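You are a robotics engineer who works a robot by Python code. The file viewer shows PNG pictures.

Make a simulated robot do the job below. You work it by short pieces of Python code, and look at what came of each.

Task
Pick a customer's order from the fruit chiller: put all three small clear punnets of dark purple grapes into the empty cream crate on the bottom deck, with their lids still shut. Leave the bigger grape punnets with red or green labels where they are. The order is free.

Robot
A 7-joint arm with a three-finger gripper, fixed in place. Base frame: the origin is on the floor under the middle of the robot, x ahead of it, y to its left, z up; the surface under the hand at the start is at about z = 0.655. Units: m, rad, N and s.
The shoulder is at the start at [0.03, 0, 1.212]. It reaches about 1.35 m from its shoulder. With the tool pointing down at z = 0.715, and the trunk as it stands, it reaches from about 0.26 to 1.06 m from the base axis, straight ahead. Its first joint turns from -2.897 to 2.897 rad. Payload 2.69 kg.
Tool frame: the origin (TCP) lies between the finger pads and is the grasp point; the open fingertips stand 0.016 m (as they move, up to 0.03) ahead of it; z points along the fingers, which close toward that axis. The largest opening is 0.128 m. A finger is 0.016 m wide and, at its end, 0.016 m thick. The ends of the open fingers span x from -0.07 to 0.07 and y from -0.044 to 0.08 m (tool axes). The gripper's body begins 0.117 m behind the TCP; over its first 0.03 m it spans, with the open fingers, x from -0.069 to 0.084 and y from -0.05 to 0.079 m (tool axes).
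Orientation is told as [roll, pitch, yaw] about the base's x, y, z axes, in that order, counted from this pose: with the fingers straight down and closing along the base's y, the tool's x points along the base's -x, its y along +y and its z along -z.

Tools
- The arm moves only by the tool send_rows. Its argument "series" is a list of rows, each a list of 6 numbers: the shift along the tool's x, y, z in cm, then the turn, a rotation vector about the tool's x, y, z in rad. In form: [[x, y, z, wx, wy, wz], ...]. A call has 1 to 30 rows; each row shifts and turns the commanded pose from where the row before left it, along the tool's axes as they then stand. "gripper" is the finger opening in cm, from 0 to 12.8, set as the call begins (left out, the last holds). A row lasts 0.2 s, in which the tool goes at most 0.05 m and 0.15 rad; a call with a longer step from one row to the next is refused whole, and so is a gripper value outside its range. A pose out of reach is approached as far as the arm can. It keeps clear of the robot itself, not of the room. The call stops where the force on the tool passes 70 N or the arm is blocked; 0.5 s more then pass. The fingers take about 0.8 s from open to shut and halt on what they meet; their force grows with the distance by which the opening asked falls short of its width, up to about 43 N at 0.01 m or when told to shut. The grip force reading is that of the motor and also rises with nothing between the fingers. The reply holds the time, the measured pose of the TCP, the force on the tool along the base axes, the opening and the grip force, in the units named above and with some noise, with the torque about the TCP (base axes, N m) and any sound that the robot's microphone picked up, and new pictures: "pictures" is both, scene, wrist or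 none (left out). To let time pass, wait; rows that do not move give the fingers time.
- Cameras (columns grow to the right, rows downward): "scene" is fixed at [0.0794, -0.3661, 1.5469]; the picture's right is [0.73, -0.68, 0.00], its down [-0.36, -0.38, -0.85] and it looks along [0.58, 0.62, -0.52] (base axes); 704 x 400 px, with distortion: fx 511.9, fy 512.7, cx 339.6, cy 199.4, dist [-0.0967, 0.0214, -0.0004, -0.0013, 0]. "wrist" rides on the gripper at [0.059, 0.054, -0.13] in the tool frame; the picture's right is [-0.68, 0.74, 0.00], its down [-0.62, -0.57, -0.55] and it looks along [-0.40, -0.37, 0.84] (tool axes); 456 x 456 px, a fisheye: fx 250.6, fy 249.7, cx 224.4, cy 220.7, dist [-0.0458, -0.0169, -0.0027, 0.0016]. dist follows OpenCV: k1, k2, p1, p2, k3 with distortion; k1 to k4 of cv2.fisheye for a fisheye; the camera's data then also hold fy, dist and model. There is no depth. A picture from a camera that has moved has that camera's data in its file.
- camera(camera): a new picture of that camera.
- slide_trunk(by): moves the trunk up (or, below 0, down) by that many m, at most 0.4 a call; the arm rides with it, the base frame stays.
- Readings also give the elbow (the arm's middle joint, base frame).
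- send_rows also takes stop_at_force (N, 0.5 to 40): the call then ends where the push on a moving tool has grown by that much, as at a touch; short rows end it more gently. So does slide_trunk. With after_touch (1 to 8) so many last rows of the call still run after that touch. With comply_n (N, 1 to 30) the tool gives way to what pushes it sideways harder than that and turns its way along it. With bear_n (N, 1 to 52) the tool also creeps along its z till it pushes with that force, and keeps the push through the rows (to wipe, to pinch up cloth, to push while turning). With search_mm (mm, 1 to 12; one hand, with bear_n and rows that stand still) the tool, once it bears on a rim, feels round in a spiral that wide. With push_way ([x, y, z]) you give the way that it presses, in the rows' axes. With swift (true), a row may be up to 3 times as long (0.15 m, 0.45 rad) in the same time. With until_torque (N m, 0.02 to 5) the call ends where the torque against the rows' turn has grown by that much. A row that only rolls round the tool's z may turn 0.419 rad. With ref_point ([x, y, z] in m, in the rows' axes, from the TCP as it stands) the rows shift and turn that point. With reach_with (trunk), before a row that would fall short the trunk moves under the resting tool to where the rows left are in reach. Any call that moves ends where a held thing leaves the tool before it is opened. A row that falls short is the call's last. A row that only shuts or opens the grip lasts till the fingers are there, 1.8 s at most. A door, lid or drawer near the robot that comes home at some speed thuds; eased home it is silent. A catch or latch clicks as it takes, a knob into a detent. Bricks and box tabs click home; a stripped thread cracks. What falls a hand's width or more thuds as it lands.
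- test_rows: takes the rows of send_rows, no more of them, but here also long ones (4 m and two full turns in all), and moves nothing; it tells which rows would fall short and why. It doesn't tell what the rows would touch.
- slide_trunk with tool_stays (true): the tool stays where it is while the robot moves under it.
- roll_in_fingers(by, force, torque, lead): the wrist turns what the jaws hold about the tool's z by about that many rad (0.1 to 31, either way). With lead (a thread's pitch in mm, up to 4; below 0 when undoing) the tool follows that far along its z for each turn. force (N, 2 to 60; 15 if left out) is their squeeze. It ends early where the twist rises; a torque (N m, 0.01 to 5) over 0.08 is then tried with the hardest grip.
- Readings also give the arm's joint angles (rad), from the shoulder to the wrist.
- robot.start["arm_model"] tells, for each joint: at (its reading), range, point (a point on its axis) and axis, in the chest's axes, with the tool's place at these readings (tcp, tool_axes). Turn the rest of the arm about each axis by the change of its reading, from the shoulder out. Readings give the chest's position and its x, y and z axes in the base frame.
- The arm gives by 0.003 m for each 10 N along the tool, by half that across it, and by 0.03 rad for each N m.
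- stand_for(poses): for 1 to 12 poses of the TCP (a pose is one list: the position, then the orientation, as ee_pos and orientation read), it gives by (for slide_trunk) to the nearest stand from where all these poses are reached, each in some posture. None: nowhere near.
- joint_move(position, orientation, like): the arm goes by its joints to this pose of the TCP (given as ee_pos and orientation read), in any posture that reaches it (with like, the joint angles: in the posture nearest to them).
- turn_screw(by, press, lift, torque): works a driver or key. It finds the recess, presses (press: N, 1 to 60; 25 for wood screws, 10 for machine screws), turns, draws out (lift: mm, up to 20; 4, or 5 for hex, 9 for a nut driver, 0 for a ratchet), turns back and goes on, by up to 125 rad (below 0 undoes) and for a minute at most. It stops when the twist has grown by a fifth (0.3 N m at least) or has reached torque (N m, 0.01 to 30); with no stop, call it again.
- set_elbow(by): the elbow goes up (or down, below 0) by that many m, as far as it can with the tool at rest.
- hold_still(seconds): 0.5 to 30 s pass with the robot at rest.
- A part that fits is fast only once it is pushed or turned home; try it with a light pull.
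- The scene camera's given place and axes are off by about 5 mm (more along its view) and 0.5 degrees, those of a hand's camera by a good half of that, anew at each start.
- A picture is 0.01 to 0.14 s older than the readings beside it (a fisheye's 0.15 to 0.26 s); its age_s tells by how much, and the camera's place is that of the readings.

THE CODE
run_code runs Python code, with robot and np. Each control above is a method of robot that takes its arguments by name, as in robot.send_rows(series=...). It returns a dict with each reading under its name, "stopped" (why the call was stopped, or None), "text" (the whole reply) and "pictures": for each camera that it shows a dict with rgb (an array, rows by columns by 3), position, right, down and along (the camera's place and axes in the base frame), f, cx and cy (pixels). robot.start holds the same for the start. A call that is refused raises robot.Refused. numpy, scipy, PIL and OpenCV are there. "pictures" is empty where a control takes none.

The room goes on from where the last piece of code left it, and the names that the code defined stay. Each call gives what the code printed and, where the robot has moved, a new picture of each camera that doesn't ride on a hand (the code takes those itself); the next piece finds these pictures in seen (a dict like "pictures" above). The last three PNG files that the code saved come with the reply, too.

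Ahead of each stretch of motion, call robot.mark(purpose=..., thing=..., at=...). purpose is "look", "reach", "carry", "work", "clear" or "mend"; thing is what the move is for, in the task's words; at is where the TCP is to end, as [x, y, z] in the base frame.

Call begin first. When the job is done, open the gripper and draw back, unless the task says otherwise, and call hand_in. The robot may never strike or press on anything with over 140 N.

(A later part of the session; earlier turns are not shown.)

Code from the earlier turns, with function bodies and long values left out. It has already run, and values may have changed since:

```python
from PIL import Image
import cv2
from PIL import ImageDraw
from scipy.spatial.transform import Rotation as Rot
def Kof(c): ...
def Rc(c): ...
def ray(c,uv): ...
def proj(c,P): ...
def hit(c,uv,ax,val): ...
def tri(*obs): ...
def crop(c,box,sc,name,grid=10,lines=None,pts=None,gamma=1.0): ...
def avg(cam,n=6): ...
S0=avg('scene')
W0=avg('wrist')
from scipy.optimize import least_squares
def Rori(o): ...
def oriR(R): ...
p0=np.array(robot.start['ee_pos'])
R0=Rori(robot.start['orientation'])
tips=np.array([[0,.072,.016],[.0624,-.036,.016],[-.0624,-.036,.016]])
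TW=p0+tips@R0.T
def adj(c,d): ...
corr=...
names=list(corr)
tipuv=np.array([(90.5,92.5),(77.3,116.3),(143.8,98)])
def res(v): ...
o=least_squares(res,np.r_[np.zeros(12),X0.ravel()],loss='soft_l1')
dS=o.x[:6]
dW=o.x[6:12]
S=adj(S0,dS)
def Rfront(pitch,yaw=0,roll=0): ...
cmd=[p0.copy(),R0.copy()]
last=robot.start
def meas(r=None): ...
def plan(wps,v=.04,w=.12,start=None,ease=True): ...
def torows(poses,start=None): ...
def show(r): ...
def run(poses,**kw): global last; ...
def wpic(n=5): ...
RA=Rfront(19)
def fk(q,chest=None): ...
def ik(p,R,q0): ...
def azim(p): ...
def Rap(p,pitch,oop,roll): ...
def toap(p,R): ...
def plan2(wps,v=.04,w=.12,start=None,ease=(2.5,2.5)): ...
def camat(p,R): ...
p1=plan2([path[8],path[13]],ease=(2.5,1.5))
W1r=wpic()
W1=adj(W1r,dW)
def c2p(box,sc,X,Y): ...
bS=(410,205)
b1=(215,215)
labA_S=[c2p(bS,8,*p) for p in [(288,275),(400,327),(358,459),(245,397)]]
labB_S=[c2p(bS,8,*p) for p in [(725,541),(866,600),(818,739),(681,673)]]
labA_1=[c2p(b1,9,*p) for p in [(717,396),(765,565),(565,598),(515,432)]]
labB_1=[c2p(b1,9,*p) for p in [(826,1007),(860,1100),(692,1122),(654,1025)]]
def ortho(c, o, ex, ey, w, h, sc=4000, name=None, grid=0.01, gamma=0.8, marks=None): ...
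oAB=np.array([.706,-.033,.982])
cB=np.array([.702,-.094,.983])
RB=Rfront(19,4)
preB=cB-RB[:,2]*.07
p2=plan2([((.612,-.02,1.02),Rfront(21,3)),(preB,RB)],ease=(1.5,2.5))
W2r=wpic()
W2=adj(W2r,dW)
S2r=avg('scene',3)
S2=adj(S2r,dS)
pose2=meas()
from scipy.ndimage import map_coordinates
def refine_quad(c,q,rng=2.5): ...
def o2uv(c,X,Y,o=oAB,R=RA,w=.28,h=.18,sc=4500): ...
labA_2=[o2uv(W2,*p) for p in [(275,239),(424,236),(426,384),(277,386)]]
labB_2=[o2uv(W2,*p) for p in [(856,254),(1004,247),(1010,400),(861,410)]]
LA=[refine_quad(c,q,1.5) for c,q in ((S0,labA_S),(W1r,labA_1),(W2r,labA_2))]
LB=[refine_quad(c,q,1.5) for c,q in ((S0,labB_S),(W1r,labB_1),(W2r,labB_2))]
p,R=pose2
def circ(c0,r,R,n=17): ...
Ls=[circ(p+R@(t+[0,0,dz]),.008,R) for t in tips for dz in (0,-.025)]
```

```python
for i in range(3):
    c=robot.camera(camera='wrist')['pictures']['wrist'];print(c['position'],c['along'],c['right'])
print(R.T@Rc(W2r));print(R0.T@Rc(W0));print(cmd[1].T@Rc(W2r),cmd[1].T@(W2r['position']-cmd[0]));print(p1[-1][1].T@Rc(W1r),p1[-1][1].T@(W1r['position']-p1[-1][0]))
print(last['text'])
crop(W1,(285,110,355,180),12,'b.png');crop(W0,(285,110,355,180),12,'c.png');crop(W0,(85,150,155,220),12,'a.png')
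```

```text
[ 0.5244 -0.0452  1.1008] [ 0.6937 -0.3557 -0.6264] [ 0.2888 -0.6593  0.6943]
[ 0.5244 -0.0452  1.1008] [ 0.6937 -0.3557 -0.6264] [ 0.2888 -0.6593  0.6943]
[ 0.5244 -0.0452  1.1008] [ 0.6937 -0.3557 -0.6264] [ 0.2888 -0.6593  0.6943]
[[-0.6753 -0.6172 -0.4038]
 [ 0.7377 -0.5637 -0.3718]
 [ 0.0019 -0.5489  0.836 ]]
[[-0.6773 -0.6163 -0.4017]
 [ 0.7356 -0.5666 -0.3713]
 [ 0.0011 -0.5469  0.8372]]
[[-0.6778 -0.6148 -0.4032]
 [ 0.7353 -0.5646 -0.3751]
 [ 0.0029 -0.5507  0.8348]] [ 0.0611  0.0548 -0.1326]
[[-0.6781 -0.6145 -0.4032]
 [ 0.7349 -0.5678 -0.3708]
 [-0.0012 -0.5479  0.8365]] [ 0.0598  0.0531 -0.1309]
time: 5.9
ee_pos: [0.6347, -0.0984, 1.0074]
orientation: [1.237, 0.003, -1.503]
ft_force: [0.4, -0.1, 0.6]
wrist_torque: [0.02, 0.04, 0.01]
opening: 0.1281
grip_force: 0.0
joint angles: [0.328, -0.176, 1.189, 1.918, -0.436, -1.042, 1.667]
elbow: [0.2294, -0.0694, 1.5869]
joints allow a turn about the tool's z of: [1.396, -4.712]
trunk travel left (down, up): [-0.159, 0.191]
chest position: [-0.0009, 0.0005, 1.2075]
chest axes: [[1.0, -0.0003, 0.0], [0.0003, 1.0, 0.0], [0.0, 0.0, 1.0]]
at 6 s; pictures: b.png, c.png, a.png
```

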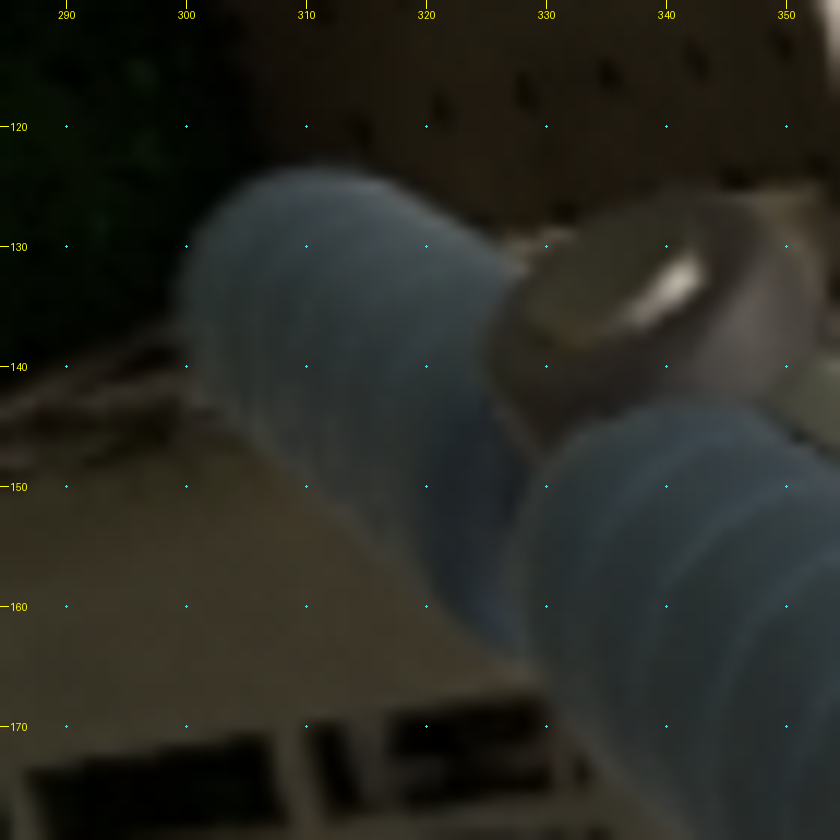

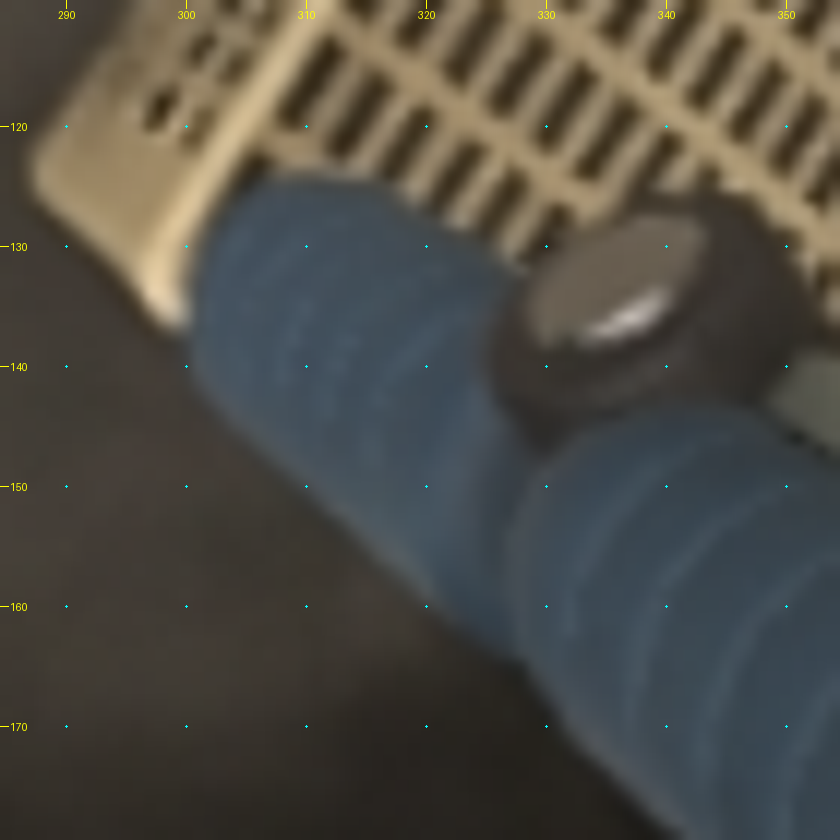

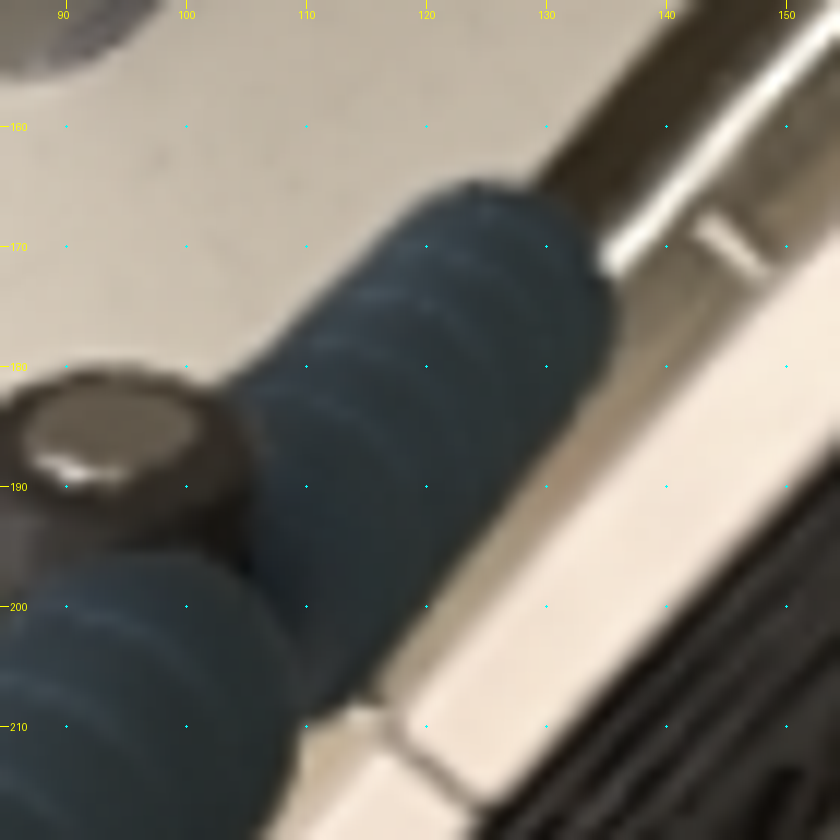

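```python
MP=np.array([.0595,.054,-.1302]);MR=Rot.from_matrix([R.T@Rc(W2r),R0.T@Rc(W0),p1[-1][1].T@Rc(W1r)]).mean().as_matrix()
def toolof(cr):
    Rt=Rot.from_matrix(Rc(cr)@MR.T).as_matrix();return cr['position']-Rt@MP,Rt
Ct=dict(W0);Ct['position']=MP;Ct['right'],Ct['down'],Ct['along']=MR.T
sil={1:[c2p((85,150),12,*p) for p in [(400,215),(340,272),(270,340),(590,390),(500,505),(400,635)]],
     0:[c2p((285,110),12,*p) for p in [(400,190),(500,250),(230,418),(330,503),(430,588)]],
     2:[c2p((210,255),12,*p) for p in [(322,230),(320,400),(326,600),(545,230),(560,440),(572,560)]]}
tipend={1:c2p((85,150),12,580,220),0:c2p((285,110),12,212,218),2:c2p((210,255),12,430,157)}
def resid(v):
    s=adj(S0,v[:6]);dw=v[6:12];ws=[adj(adj(c,dw),v[12+6*i:18+6*i]) for i,c in enumerate((W0,W1r,W2r))]
    lab=v[30:42];X=v[44:].reshape(-1,3);D=dict(zip(names,X));rf=v[42];ze=v[43]
    r=[v[:3]/np.array([.004,.004,.007]),v[3:6]/.007,v[6:9]/.003,v[9:12]/.005]
    for i in range(3): r+= [v[12+6*i:15+6*i]/.0007,v[15+6*i:18+6*i]/.0015]
    r.append((proj(s,X)-np.array([corr[n][0] for n in names])).ravel()/1)
    r.append((proj(ws[0],X)-np.array([corr[n][1] for n in names])).ravel()/1)
    r.append((proj(s,TW)-tipuv).ravel()/1)
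    r.append([(D['seam top'][2]-D['sh end top'][2])/.002,(D['seam bot'][2]-D['sh end bot'][2])/.002,(D['cr FL top'][2]-D['cr FR top'][2])/.002,(D['cr FL bot'][2]-.655)/.005,(D['cr FR bot'][2]-.655)/.005])
    for k,L in enumerate((LA,LB)):
        c0=lab[4*k:4*k+3];Q=Rfront(lab[8+k],lab[4*k+3]);a,b=lab[10:12]
        C=c0+np.array([[a,b,0],[-a,b,0],[-a,-b,0],[a,-b,0]])@Q.T
        for c,q in zip((s,ws[1],ws[2]),L): r.append((proj(c,C)-q).ravel()/.35)
        r.append((c0-D['label'+'AB'[k]])/.0005)
    r.append((proj(ws[2],[D['seam top'],D['seam bot']])-(np.array([[121,252],[90,347]])/2.5-.5)).ravel()/1.5)
    r.append((proj(ws[1],[D['seam top'],D['seam bot']])-(np.array([[523,643],[451,641]])/2.5-.5)).ravel()/1.5)
    ct=adj(Ct,dw)
    for k,L in sil.items():
        for uv in L:
            d=ray(ct,uv);n=np.cross(d,[0,0,1]);n/=np.linalg.norm(n);r.append([(abs(n@(tips[k]-ct['position']))-rf)/.0004])
        P=hit(ct,tipend[k],2,ze);r.append([(np.linalg.norm(P[:2]-tips[k][:2])-rf)/.0006])
    r.append([(rf-.008)/.0005,(ze-.0145)/.0015])
    return np.concatenate(r)
v0=np.r_[dS,dW,np.zeros(18),[.699,.026,1.009,0,.69,-.092,1.009,5,19,19,.015,.015],.008,.0145,o.x[12:]]
o2=least_squares(resid,v0,loss='soft_l1',x_scale='jac')
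v=o2.x;print(o2.cost,v[:6],v[6:12],v[12:30].reshape(3,6),v[30:44],sep='\n')
for n,b in zip(names,v[44:].reshape(-1,3)): print(n,b)
dS=v[:6];dW=v[6:12];S=adj(S0,dS);W,W1,W2=[adj(adj(c,dW),v[12+6*i:18+6*i]) for i,c in enumerate((W0,W1r,W2r))]
CT=adj(Ct,dW)
def tool2(c):
    Rt=Rot.from_matrix(Rc(c)@Rc(CT).T).as_matrix();return c['position']-Rt@CT['position'],Rt
print(tool2(W2),toolof(W2r),cmd)
lA,lB=v[30:33],v[34:37];QA=Rfront(v[38],v[33]);QB=Rfront(v[39],v[37])
oB=lB+QB[:,2]*.016-QB[:,1]*.022
ims=[ortho(c,oB,-QB[:,0],QB[:,1],.18,.16,5000,n) for c,n in ((S,'a.png'),(W1,'b.png'),(W2,'c.png'))]
```

```text
13.726078845184126
[-0.0023 -0.0009 -0.0017  0.0026 -0.0091  0.0009]
[-0.0009  0.0002 -0.0036 -0.005  -0.0007 -0.0013]
[[ 0.0001  0.0002  0.     -0.0006  0.0003 -0.0002]
 [-0.0001  0.0002  0.0001 -0.0002 -0.0001  0.0002]
 [-0.0001  0.      0.0001 -0.      0.0001 -0.0003]]
[ 0.6972  0.0266  1.0099  1.8646  0.6888 -0.0918  1.0104  6.4574 18.7213
 19.2747  0.0151  0.0151  0.0077  0.015 ]
seam top [0.6513 0.0751 0.9362]
seam bot [0.6475 0.0754 0.8824]
labelA [0.6972 0.0266 1.0099]
labelB [ 0.6888 -0.0917  1.0104]
yellow [0.7296 0.5506 0.9743]
cr FL top [0.4535 0.858  0.7638]
cr FR top [0.521  0.6786 0.7638]
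cr FL bot [0.4531 0.8551 0.6558]
cr FR bot [0.5161 0.6792 0.6568]
sh end top [0.6484 1.0459 0.9359]
sh end bot [0.6451 1.0466 0.8824]
side [0.6276 1.0516 0.7812]
apple FL [0.4516 0.5464 0.7618]
apple BL [0.6847 0.5461 0.7624]
tag [0.6487 0.2894 0.9048]
tag2 [0.7067 0.4303 1.1493]
(array([ 0.6334, -0.0973,  1.0067]), array([[-0.0686,  0.3286,  0.942 ],
       [ 0.9976,  0.0221,  0.065 ],
       [ 0.0006,  0.9442, -0.3294]])) (array([ 0.6334, -0.0973,  1.0069]), array([[-0.0685,  0.3285,  0.942 ],
       [ 0.9977,  0.0217,  0.0649],
       [ 0.0008,  0.9442, -0.3293]])) [array([ 0.636 , -0.0986,  1.0058]), array([[-0.0698,  0.3248,  0.9432],
       [ 0.9976,  0.0227,  0.066 ],
       [ 0.    ,  0.9455, -0.3256]])]
at 6 s; pictures: a.png, b.png, c.png
```

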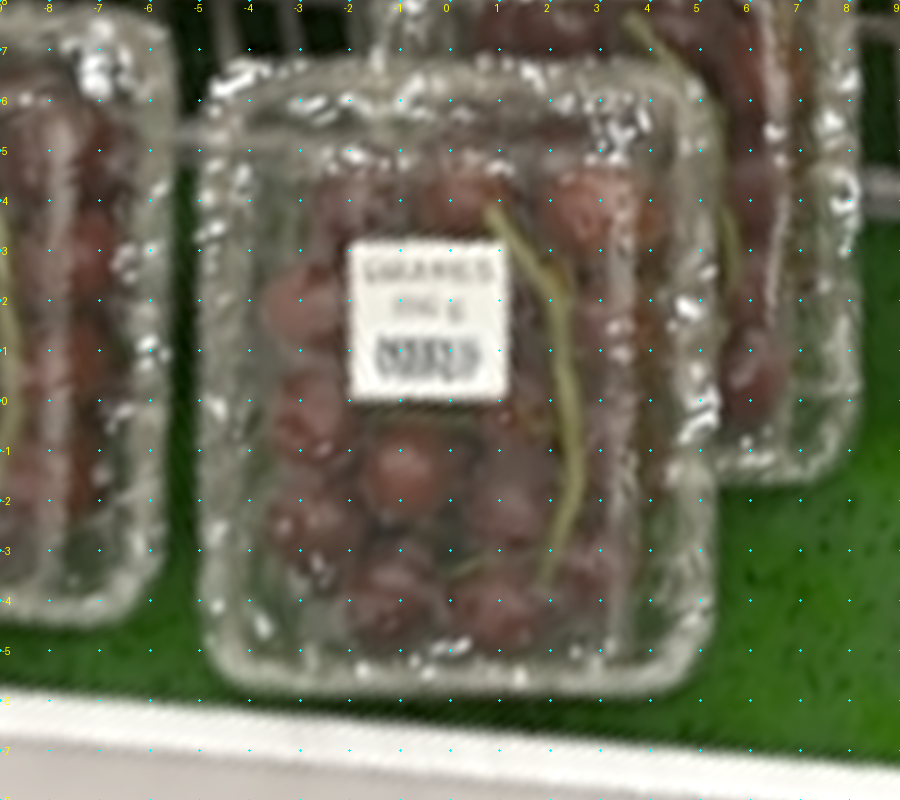

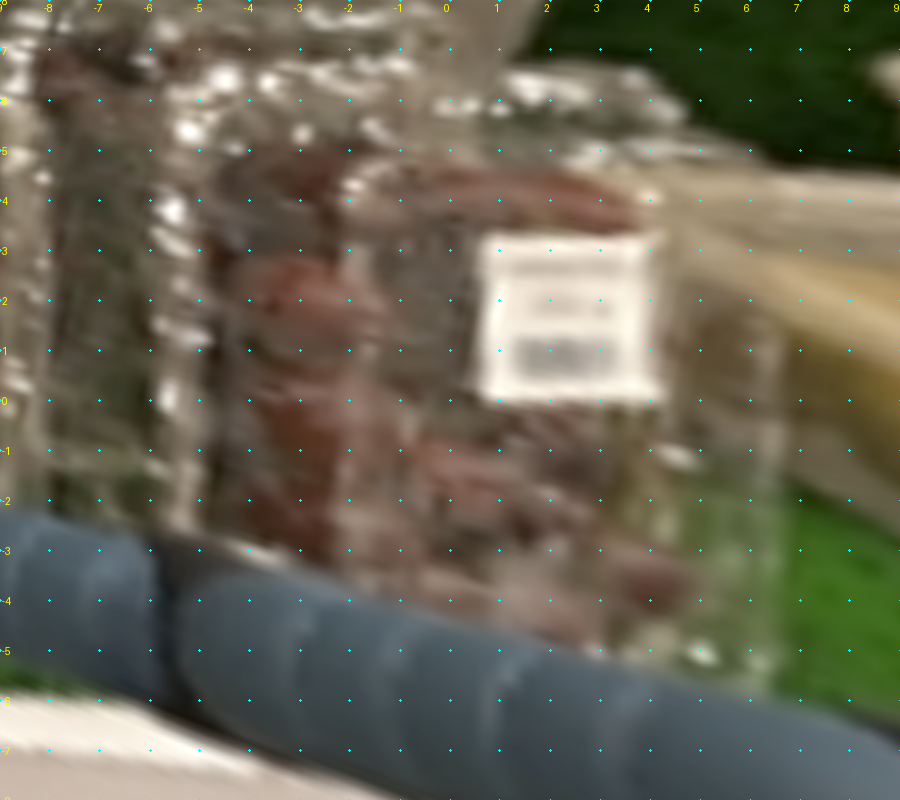

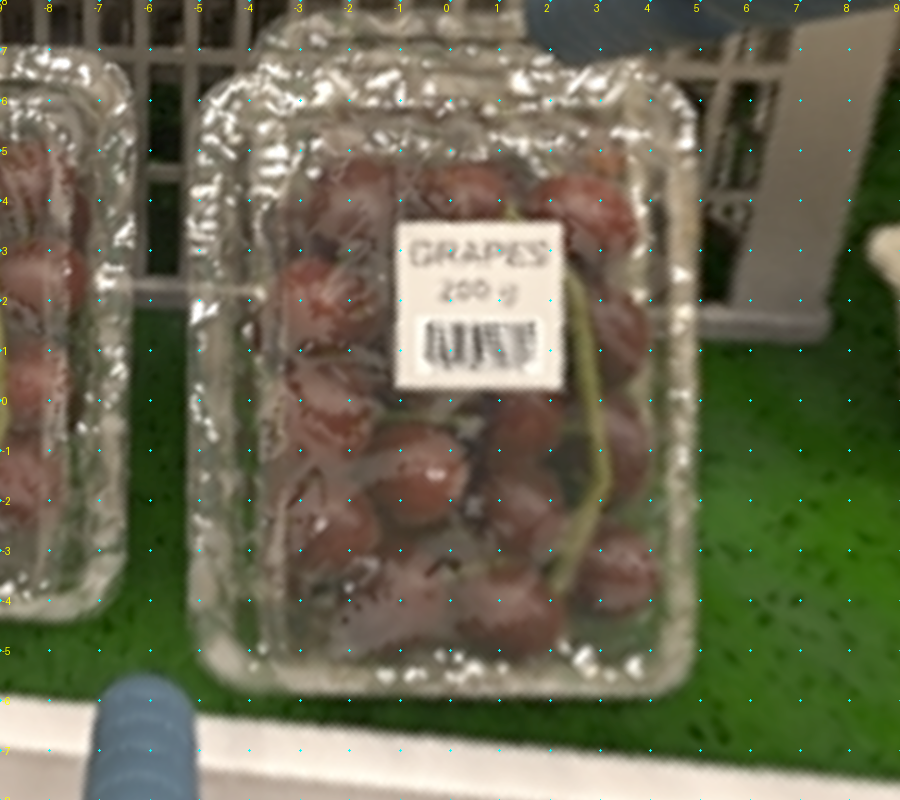

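```python
oB=lB+QB[:,2]*.020-QB[:,1]*.019
oA=lA+QA[:,2]*.020-QA[:,1]*.019
def side(ims,name):
    w=sum(i.width for i in ims);im=Image.new('RGB',(w,max(i.height for i in ims)));x=0
    for i in ims: im.paste(i,(x,0));x+=i.width
    im.save(name)
side([ortho(c,oB,-QB[:,0],QB[:,1],.15,.16,4000) for c in (S,W1,W2)],'a.png')
side([ortho(c,oA,-QA[:,0],QA[:,1],.15,.16,4000) for c in (S,W1,W2)],'b.png')
ortho(W,oA,-QA[:,0],QA[:,1],.22,.18,4000,'c.png')
print(oA,oB)
print('A right edge in B frame',QB.T@(oA-QA[:,0]*.052-QA[:,1]*.033-oB))
print('cam in B frame',QB.T@(W2['position']-oB),'tool',QB.T@(tool2(W2)[0]-oB))
print('cam0 in A',QA.T@(W['position']-oA),QA.T@(W1['position']-oA))
```

```text
[0.71   0.027  0.9855] [ 0.7014 -0.0904  0.9859]
A right edge in B frame [ 0.0646 -0.0275  0.0171]
cam in B frame [ 0.0669  0.0526 -0.2021] tool [ 0.0008 -0.0028 -0.0714]
cam0 in A [ 0.6234  0.2362 -0.4968] [ 0.1874  0.0893 -0.2765]
at 6 s; pictures: a.png, b.png, c.png
```

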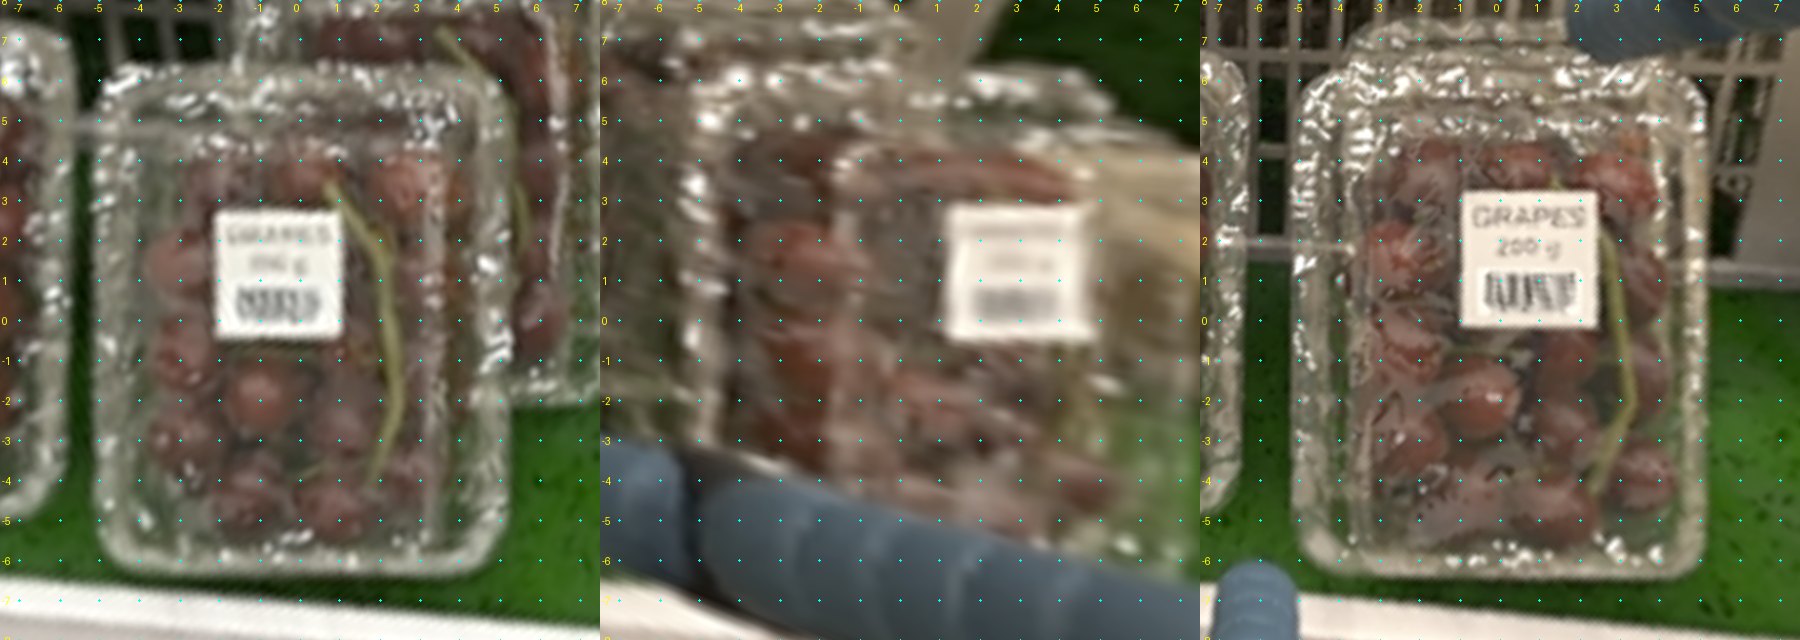

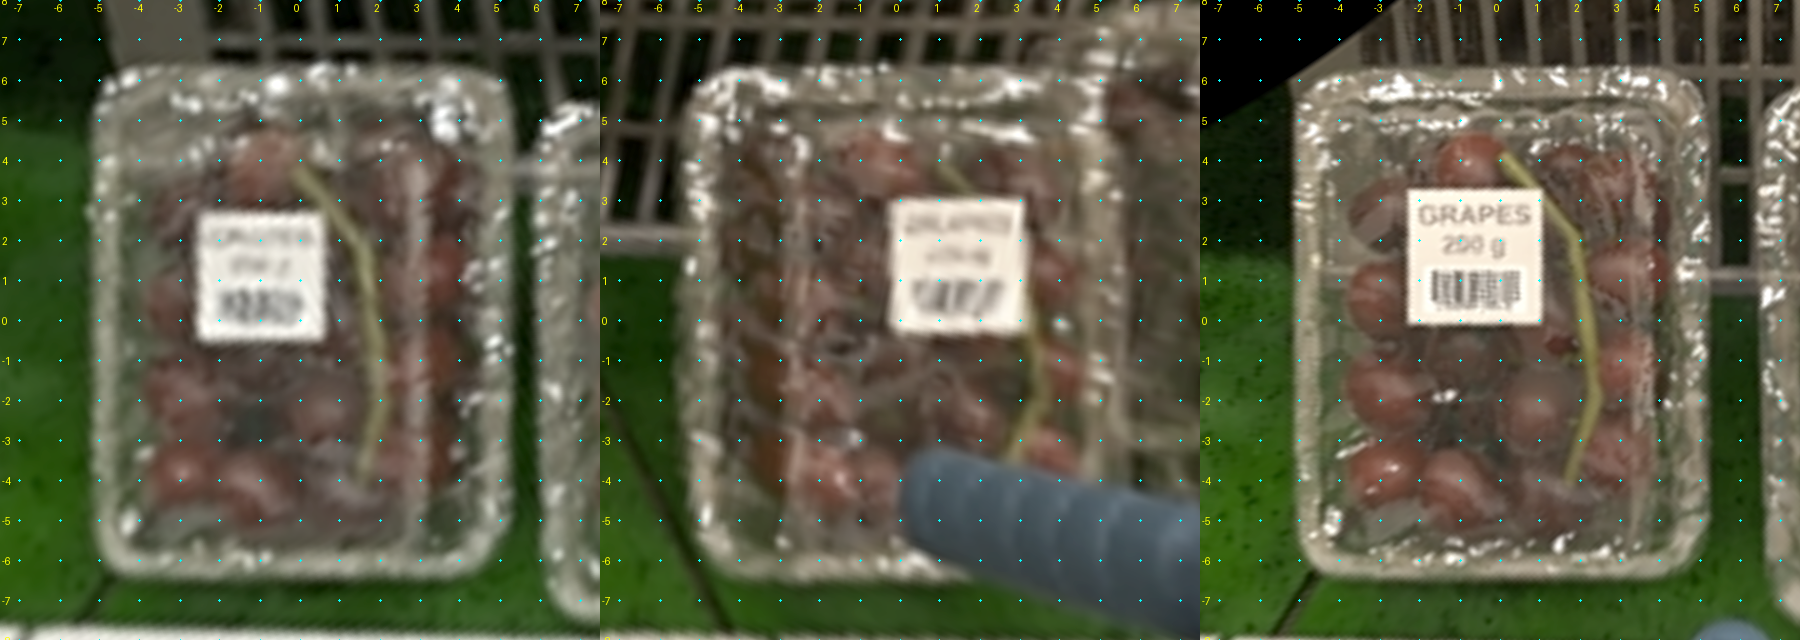

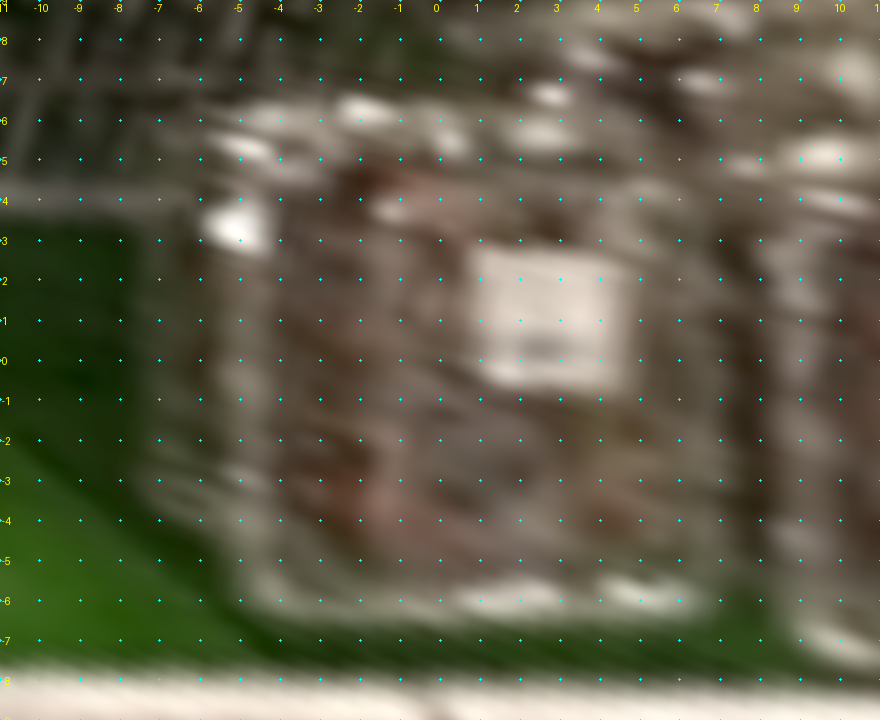

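```python
def fpt(k,r,t,z):
    e=np.r_[tips[k][:2]/.072,0];n=np.cross([0,0,1],e);return r*e+t*n+np.array([0,0,z])
pt0,Rt0=tool2(W)
for nm,u1,u2,us in (('knuckle',(335.5,132.5),(93.5,185.5),(143.3,80)),('elbow',(383,162.5),(54,230),(140,57))):
    f=lambda x:np.r_[proj(CT,fpt(0,x[0],-x[1],x[2]))[0]-u1,proj(CT,fpt(1,x[0],x[1],x[2]))[0]-u2,proj(S,pt0+Rt0@fpt(2,x[0],x[1],x[2]))[0]-us]
    q=least_squares(f,[.08,.012,-.04]);print(nm,q.x,q.fun)
# crate model
def rrect(a,b,r,n=5):
    P=[]
    for k,(sx,sy) in enumerate([(1,1),(-1,1),(-1,-1),(1,-1)]):
        for t in np.linspace(k*np.pi/2,(k+1)*np.pi/2,n): P.append([sx*(a-r)+r*np.cos(t),sy*(b-r)+r*np.sin(t),0])
    return np.array(P+P[:1])
ang=np.radians(19.5);cu=np.array([np.cos(ang),np.sin(ang),0]);ct_=np.array([-np.sin(ang),np.cos(ang),0]);cc=np.array([.625,.815,.764])
side([ortho(c,cc,-ct_,cu,.28,.38,2800,grid=.02) for c in (S,W)],'a.png')
side([ortho(c,cc-[0,0,.106],-ct_,cu,.28,.38,2800,grid=.02) for c in (S,W)],'b.png')
```

```text
knuckle [ 0.0788  0.0087 -0.0222] [ 0.6279  0.1555  0.4189 -0.5373 -0.601  -0.1984]
elbow [ 0.0799  0.008  -0.0636] [ 0.5606  0.6504  0.0702 -1.0108 -0.9532  0.2949]
at 6 s; pictures: a.png, b.png
```

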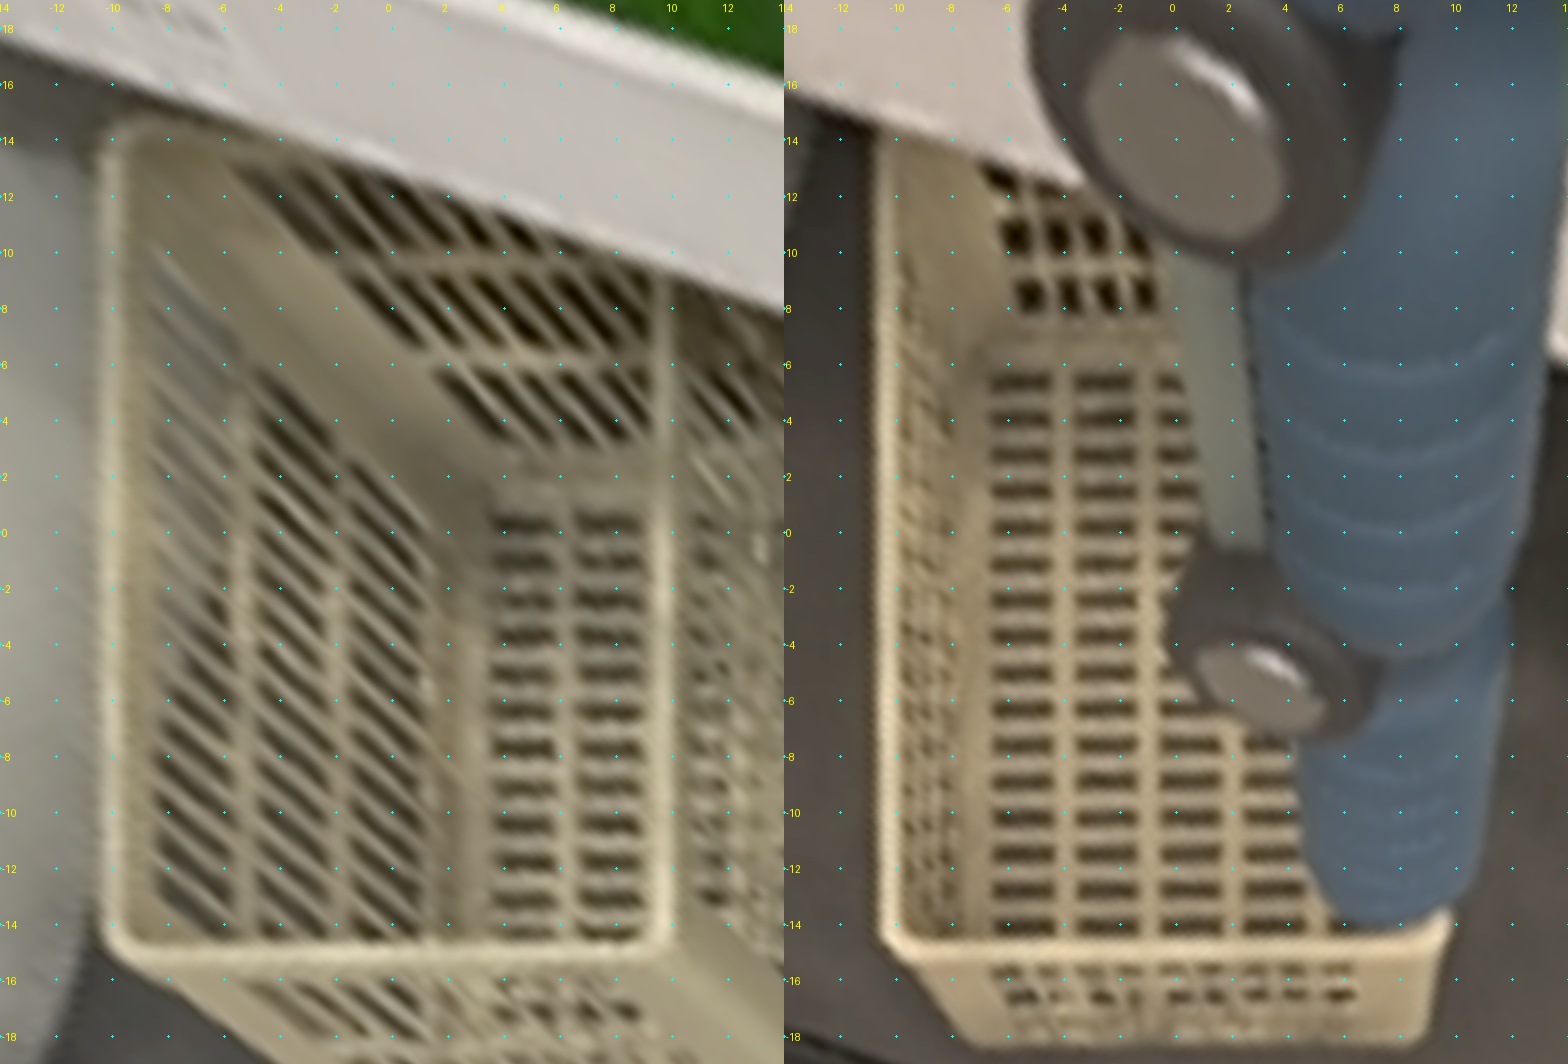

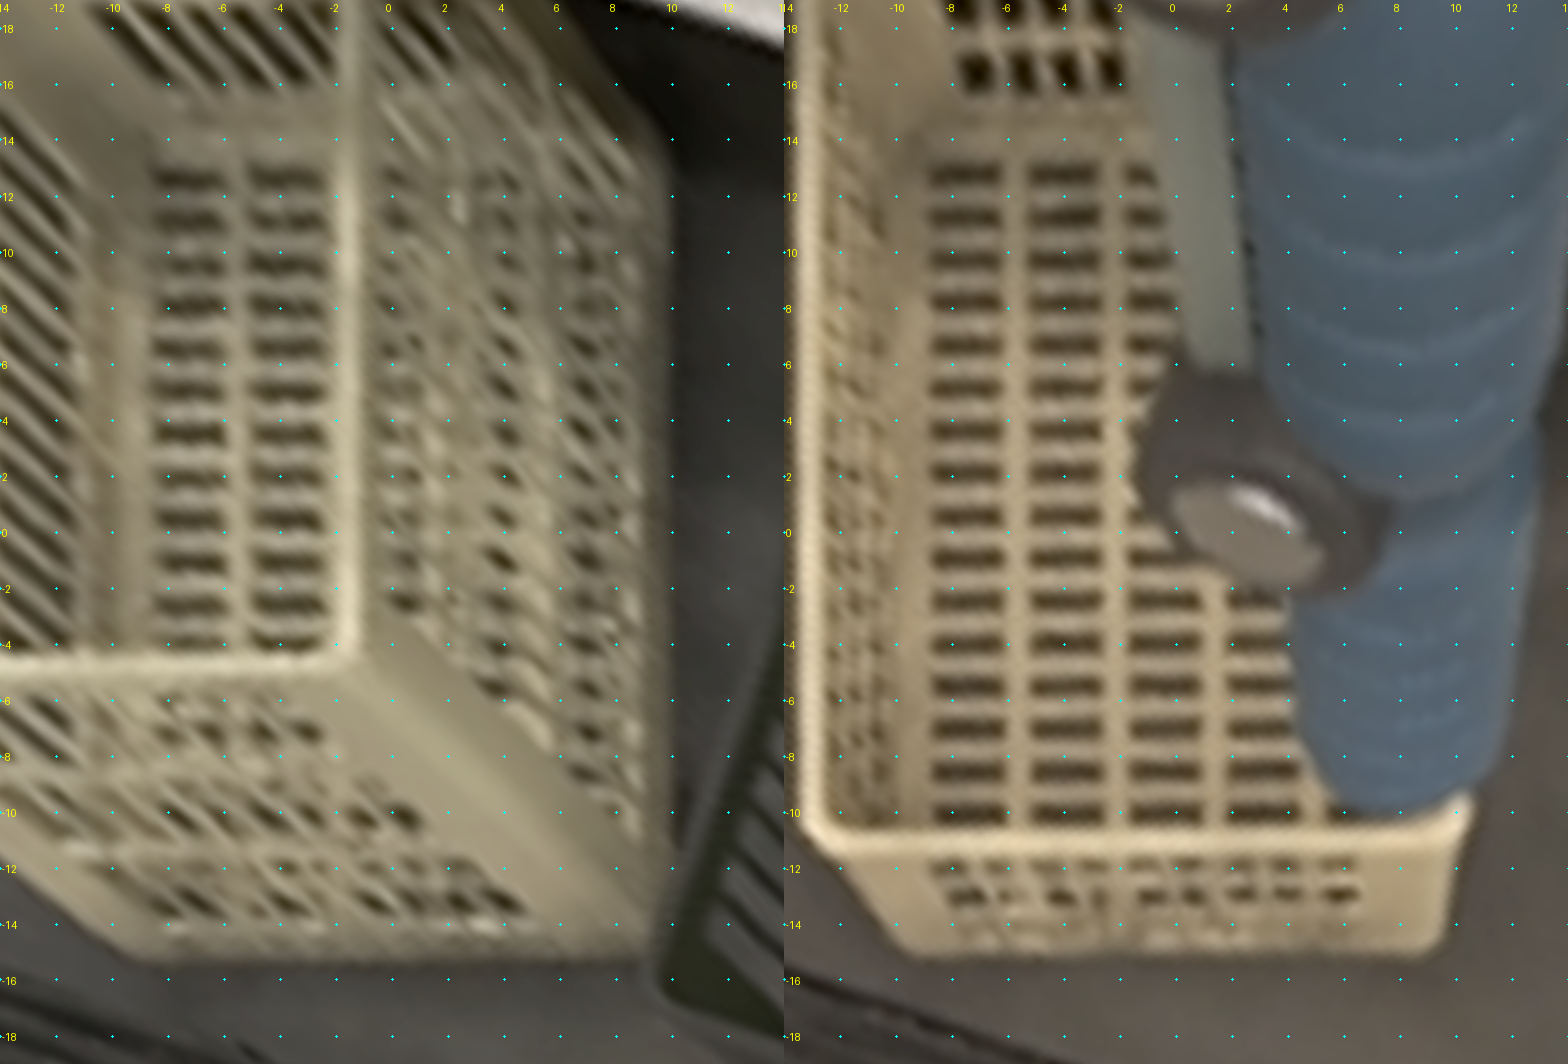

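```python
cc=cc+.002*ct_-.002*cu
def look(n=4):
    c=adj(wpic(n),dW);cmd[:]=tool2(c);return c
cmd[:]=tool2(W2)
def inB(x,y,z): return (oB+QB@np.array([x,y,z]),QB)
r=run(plan2([inB(-.0003,.0065,-.028)],v=.016,ease=(1.5,2.5)))
W3=look();print('tool in B',QB.T@(cmd[0]-oB),Rot.from_matrix(QB.T@cmd[1]).as_rotvec())
def fmarks(o,Q,rc=.072):
    return [(lambda a:(-a[0],a[1],.008))(Q.T@(cmd[0]+cmd[1]@(t*[rc/.072,rc/.072,1])-o)) for t in tips]
ortho(W3,oB,-QB[:,0],QB[:,1],.2,.19,5000,'a.png',marks=fmarks(oB,QB))
crop(W3,(0,0,456,456),2.2,'b.png',grid=0)
```

```text
t 7.1 pos [ 0.6801 -0.0951  0.9996] err mm [ 2.824  -1.718  -1.6413] rot err [ 0.0025 -0.0044  0.0001] F [-0.6, 0.0, -0.8] T [-0.01, -0.01, 0.01] open 0.1281 grip 0.2 stopped None
    ['joint angles: [0.311, -0.094, 1.171, 1.819, -0.475, -1.014, 1.691]', 'elbow: [0.257, -0.0758, 1.5762]', "joints allow a turn about the tool's z of: [1.396, -4.712]"]
tool in B [-0.0016  0.0067 -0.0262] [-0.0034 -0.0026  0.0014]
at 7 s; pictures: scene, a.png, b.png
```

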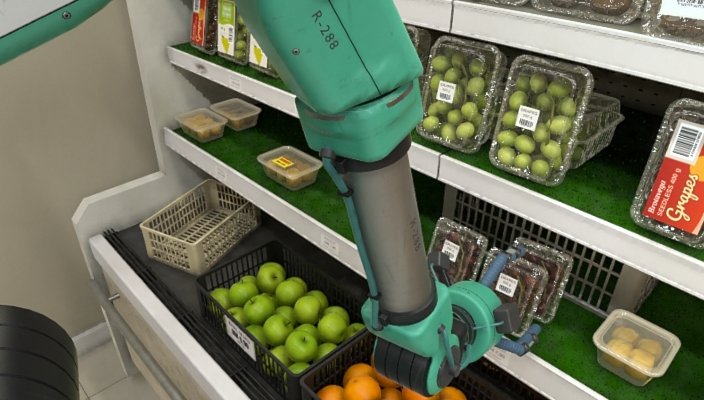

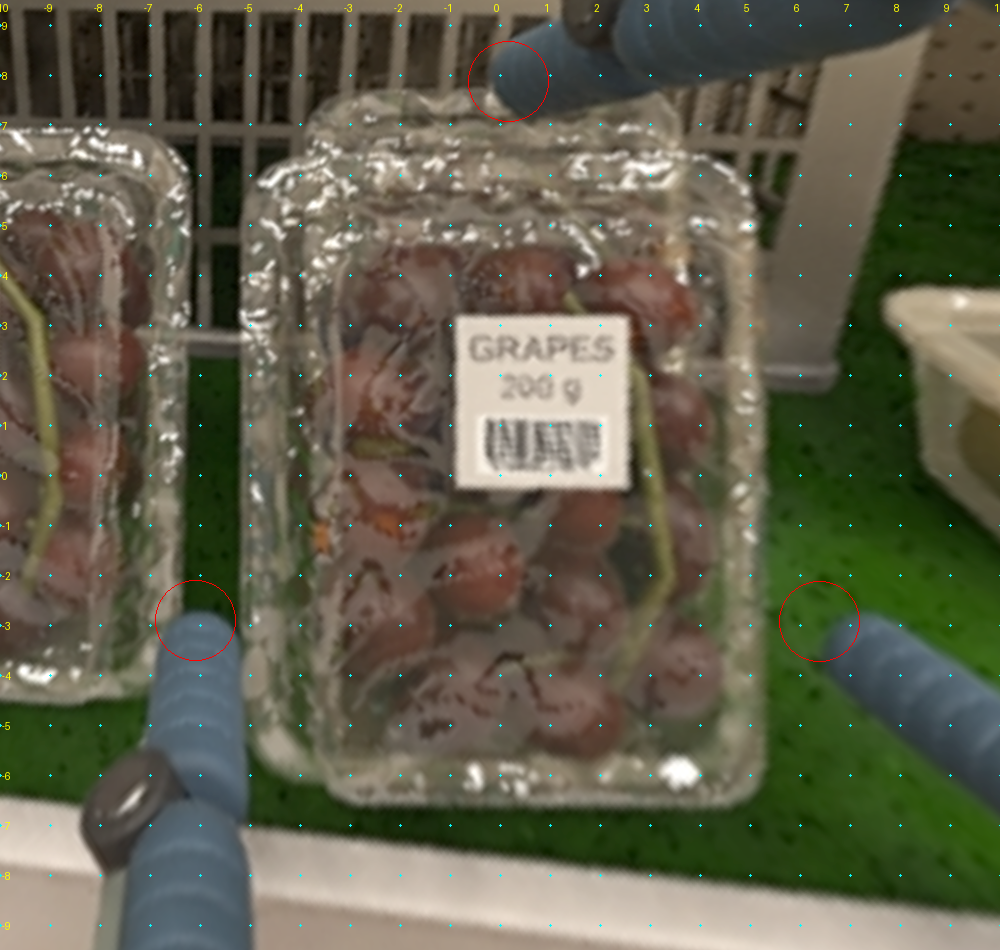

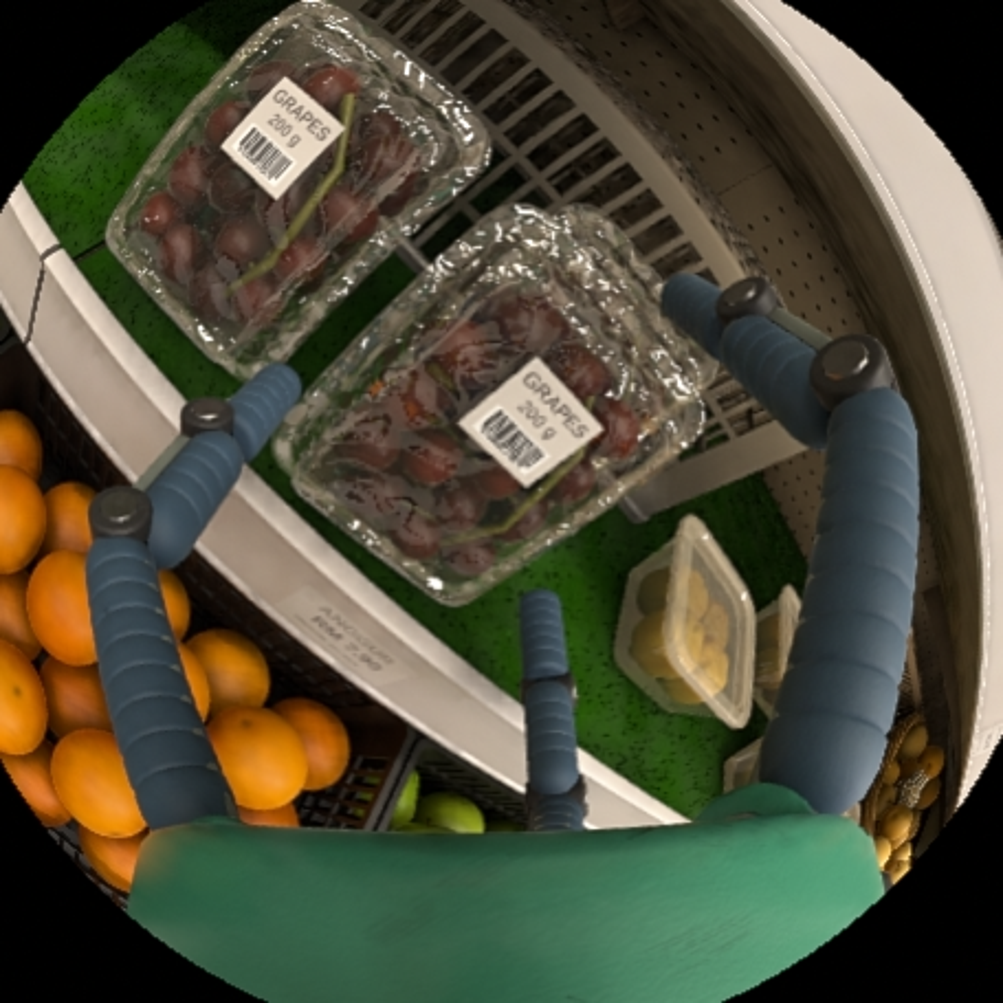

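```python
pa,Ra=tool2(W2);pb,Rb=inB(-.0003,.0065,-.028)
cmd[:]=[preB+RB@(Ra.T@(pb-pa)),RB@Ra.T@Rb]
def look(n=4):
    global act
    c=adj(wpic(n),dW);act=tool2(c);print('act-cmd mm',(act[0]-cmd[0])*1000);return c
def fmarks(o,Q,rc=.072):
    return [(lambda a:(-a[0],a[1],.008))(Q.T@(act[0]+act[1]@(t*[rc/.072,rc/.072,1])-o)) for t in tips]
print(QB.T@(cmd[0]-oB))
r=run([inB(.0002,.0065,-.0225),inB(.0003,.0063,-.019),inB(.0002,.006,-.015),inB(0,.005,-.011),inB(-.0005,.003,-.007)],stop_at_force=4)
W4=look();print('tool in B',QB.T@(act[0]-oB),Rot.from_matrix(QB.T@act[1]).as_rotvec())
ortho(W4,oB,-QB[:,0],QB[:,1],.2,.19,5000,'a.png',marks=fmarks(oB,QB))
crop(adj(avg('scene',3),dS),(400,200,600,370),6,'b.png')
```

```text
[-0.0019  0.0066 -0.0255]
t 8.5 pos [ 0.6948 -0.0917  0.9904] err mm [-1.0476 -0.2187 -0.6054] rot err [ 0.0025 -0.0044  0.0001] F [0.1, -0.2, 0.4] T [0.0, 0.01, 0.02] open 0.1281 grip 0.1 stopped None
    ['joint angles: [0.291, -0.059, 1.175, 1.778, -0.454, -1.012, 1.688]', 'elbow: [0.2679, -0.0711, 1.5625]', "joints allow a turn about the tool's z of: [1.396, -4.712]"]
act-cmd mm [-1.8452  0.9001 -0.6316]
tool in B [ 0.0006  0.0018 -0.0084] [-0.0031 -0.0009  0.0021]
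at 8 s; pictures: scene, a.png, b.png
```

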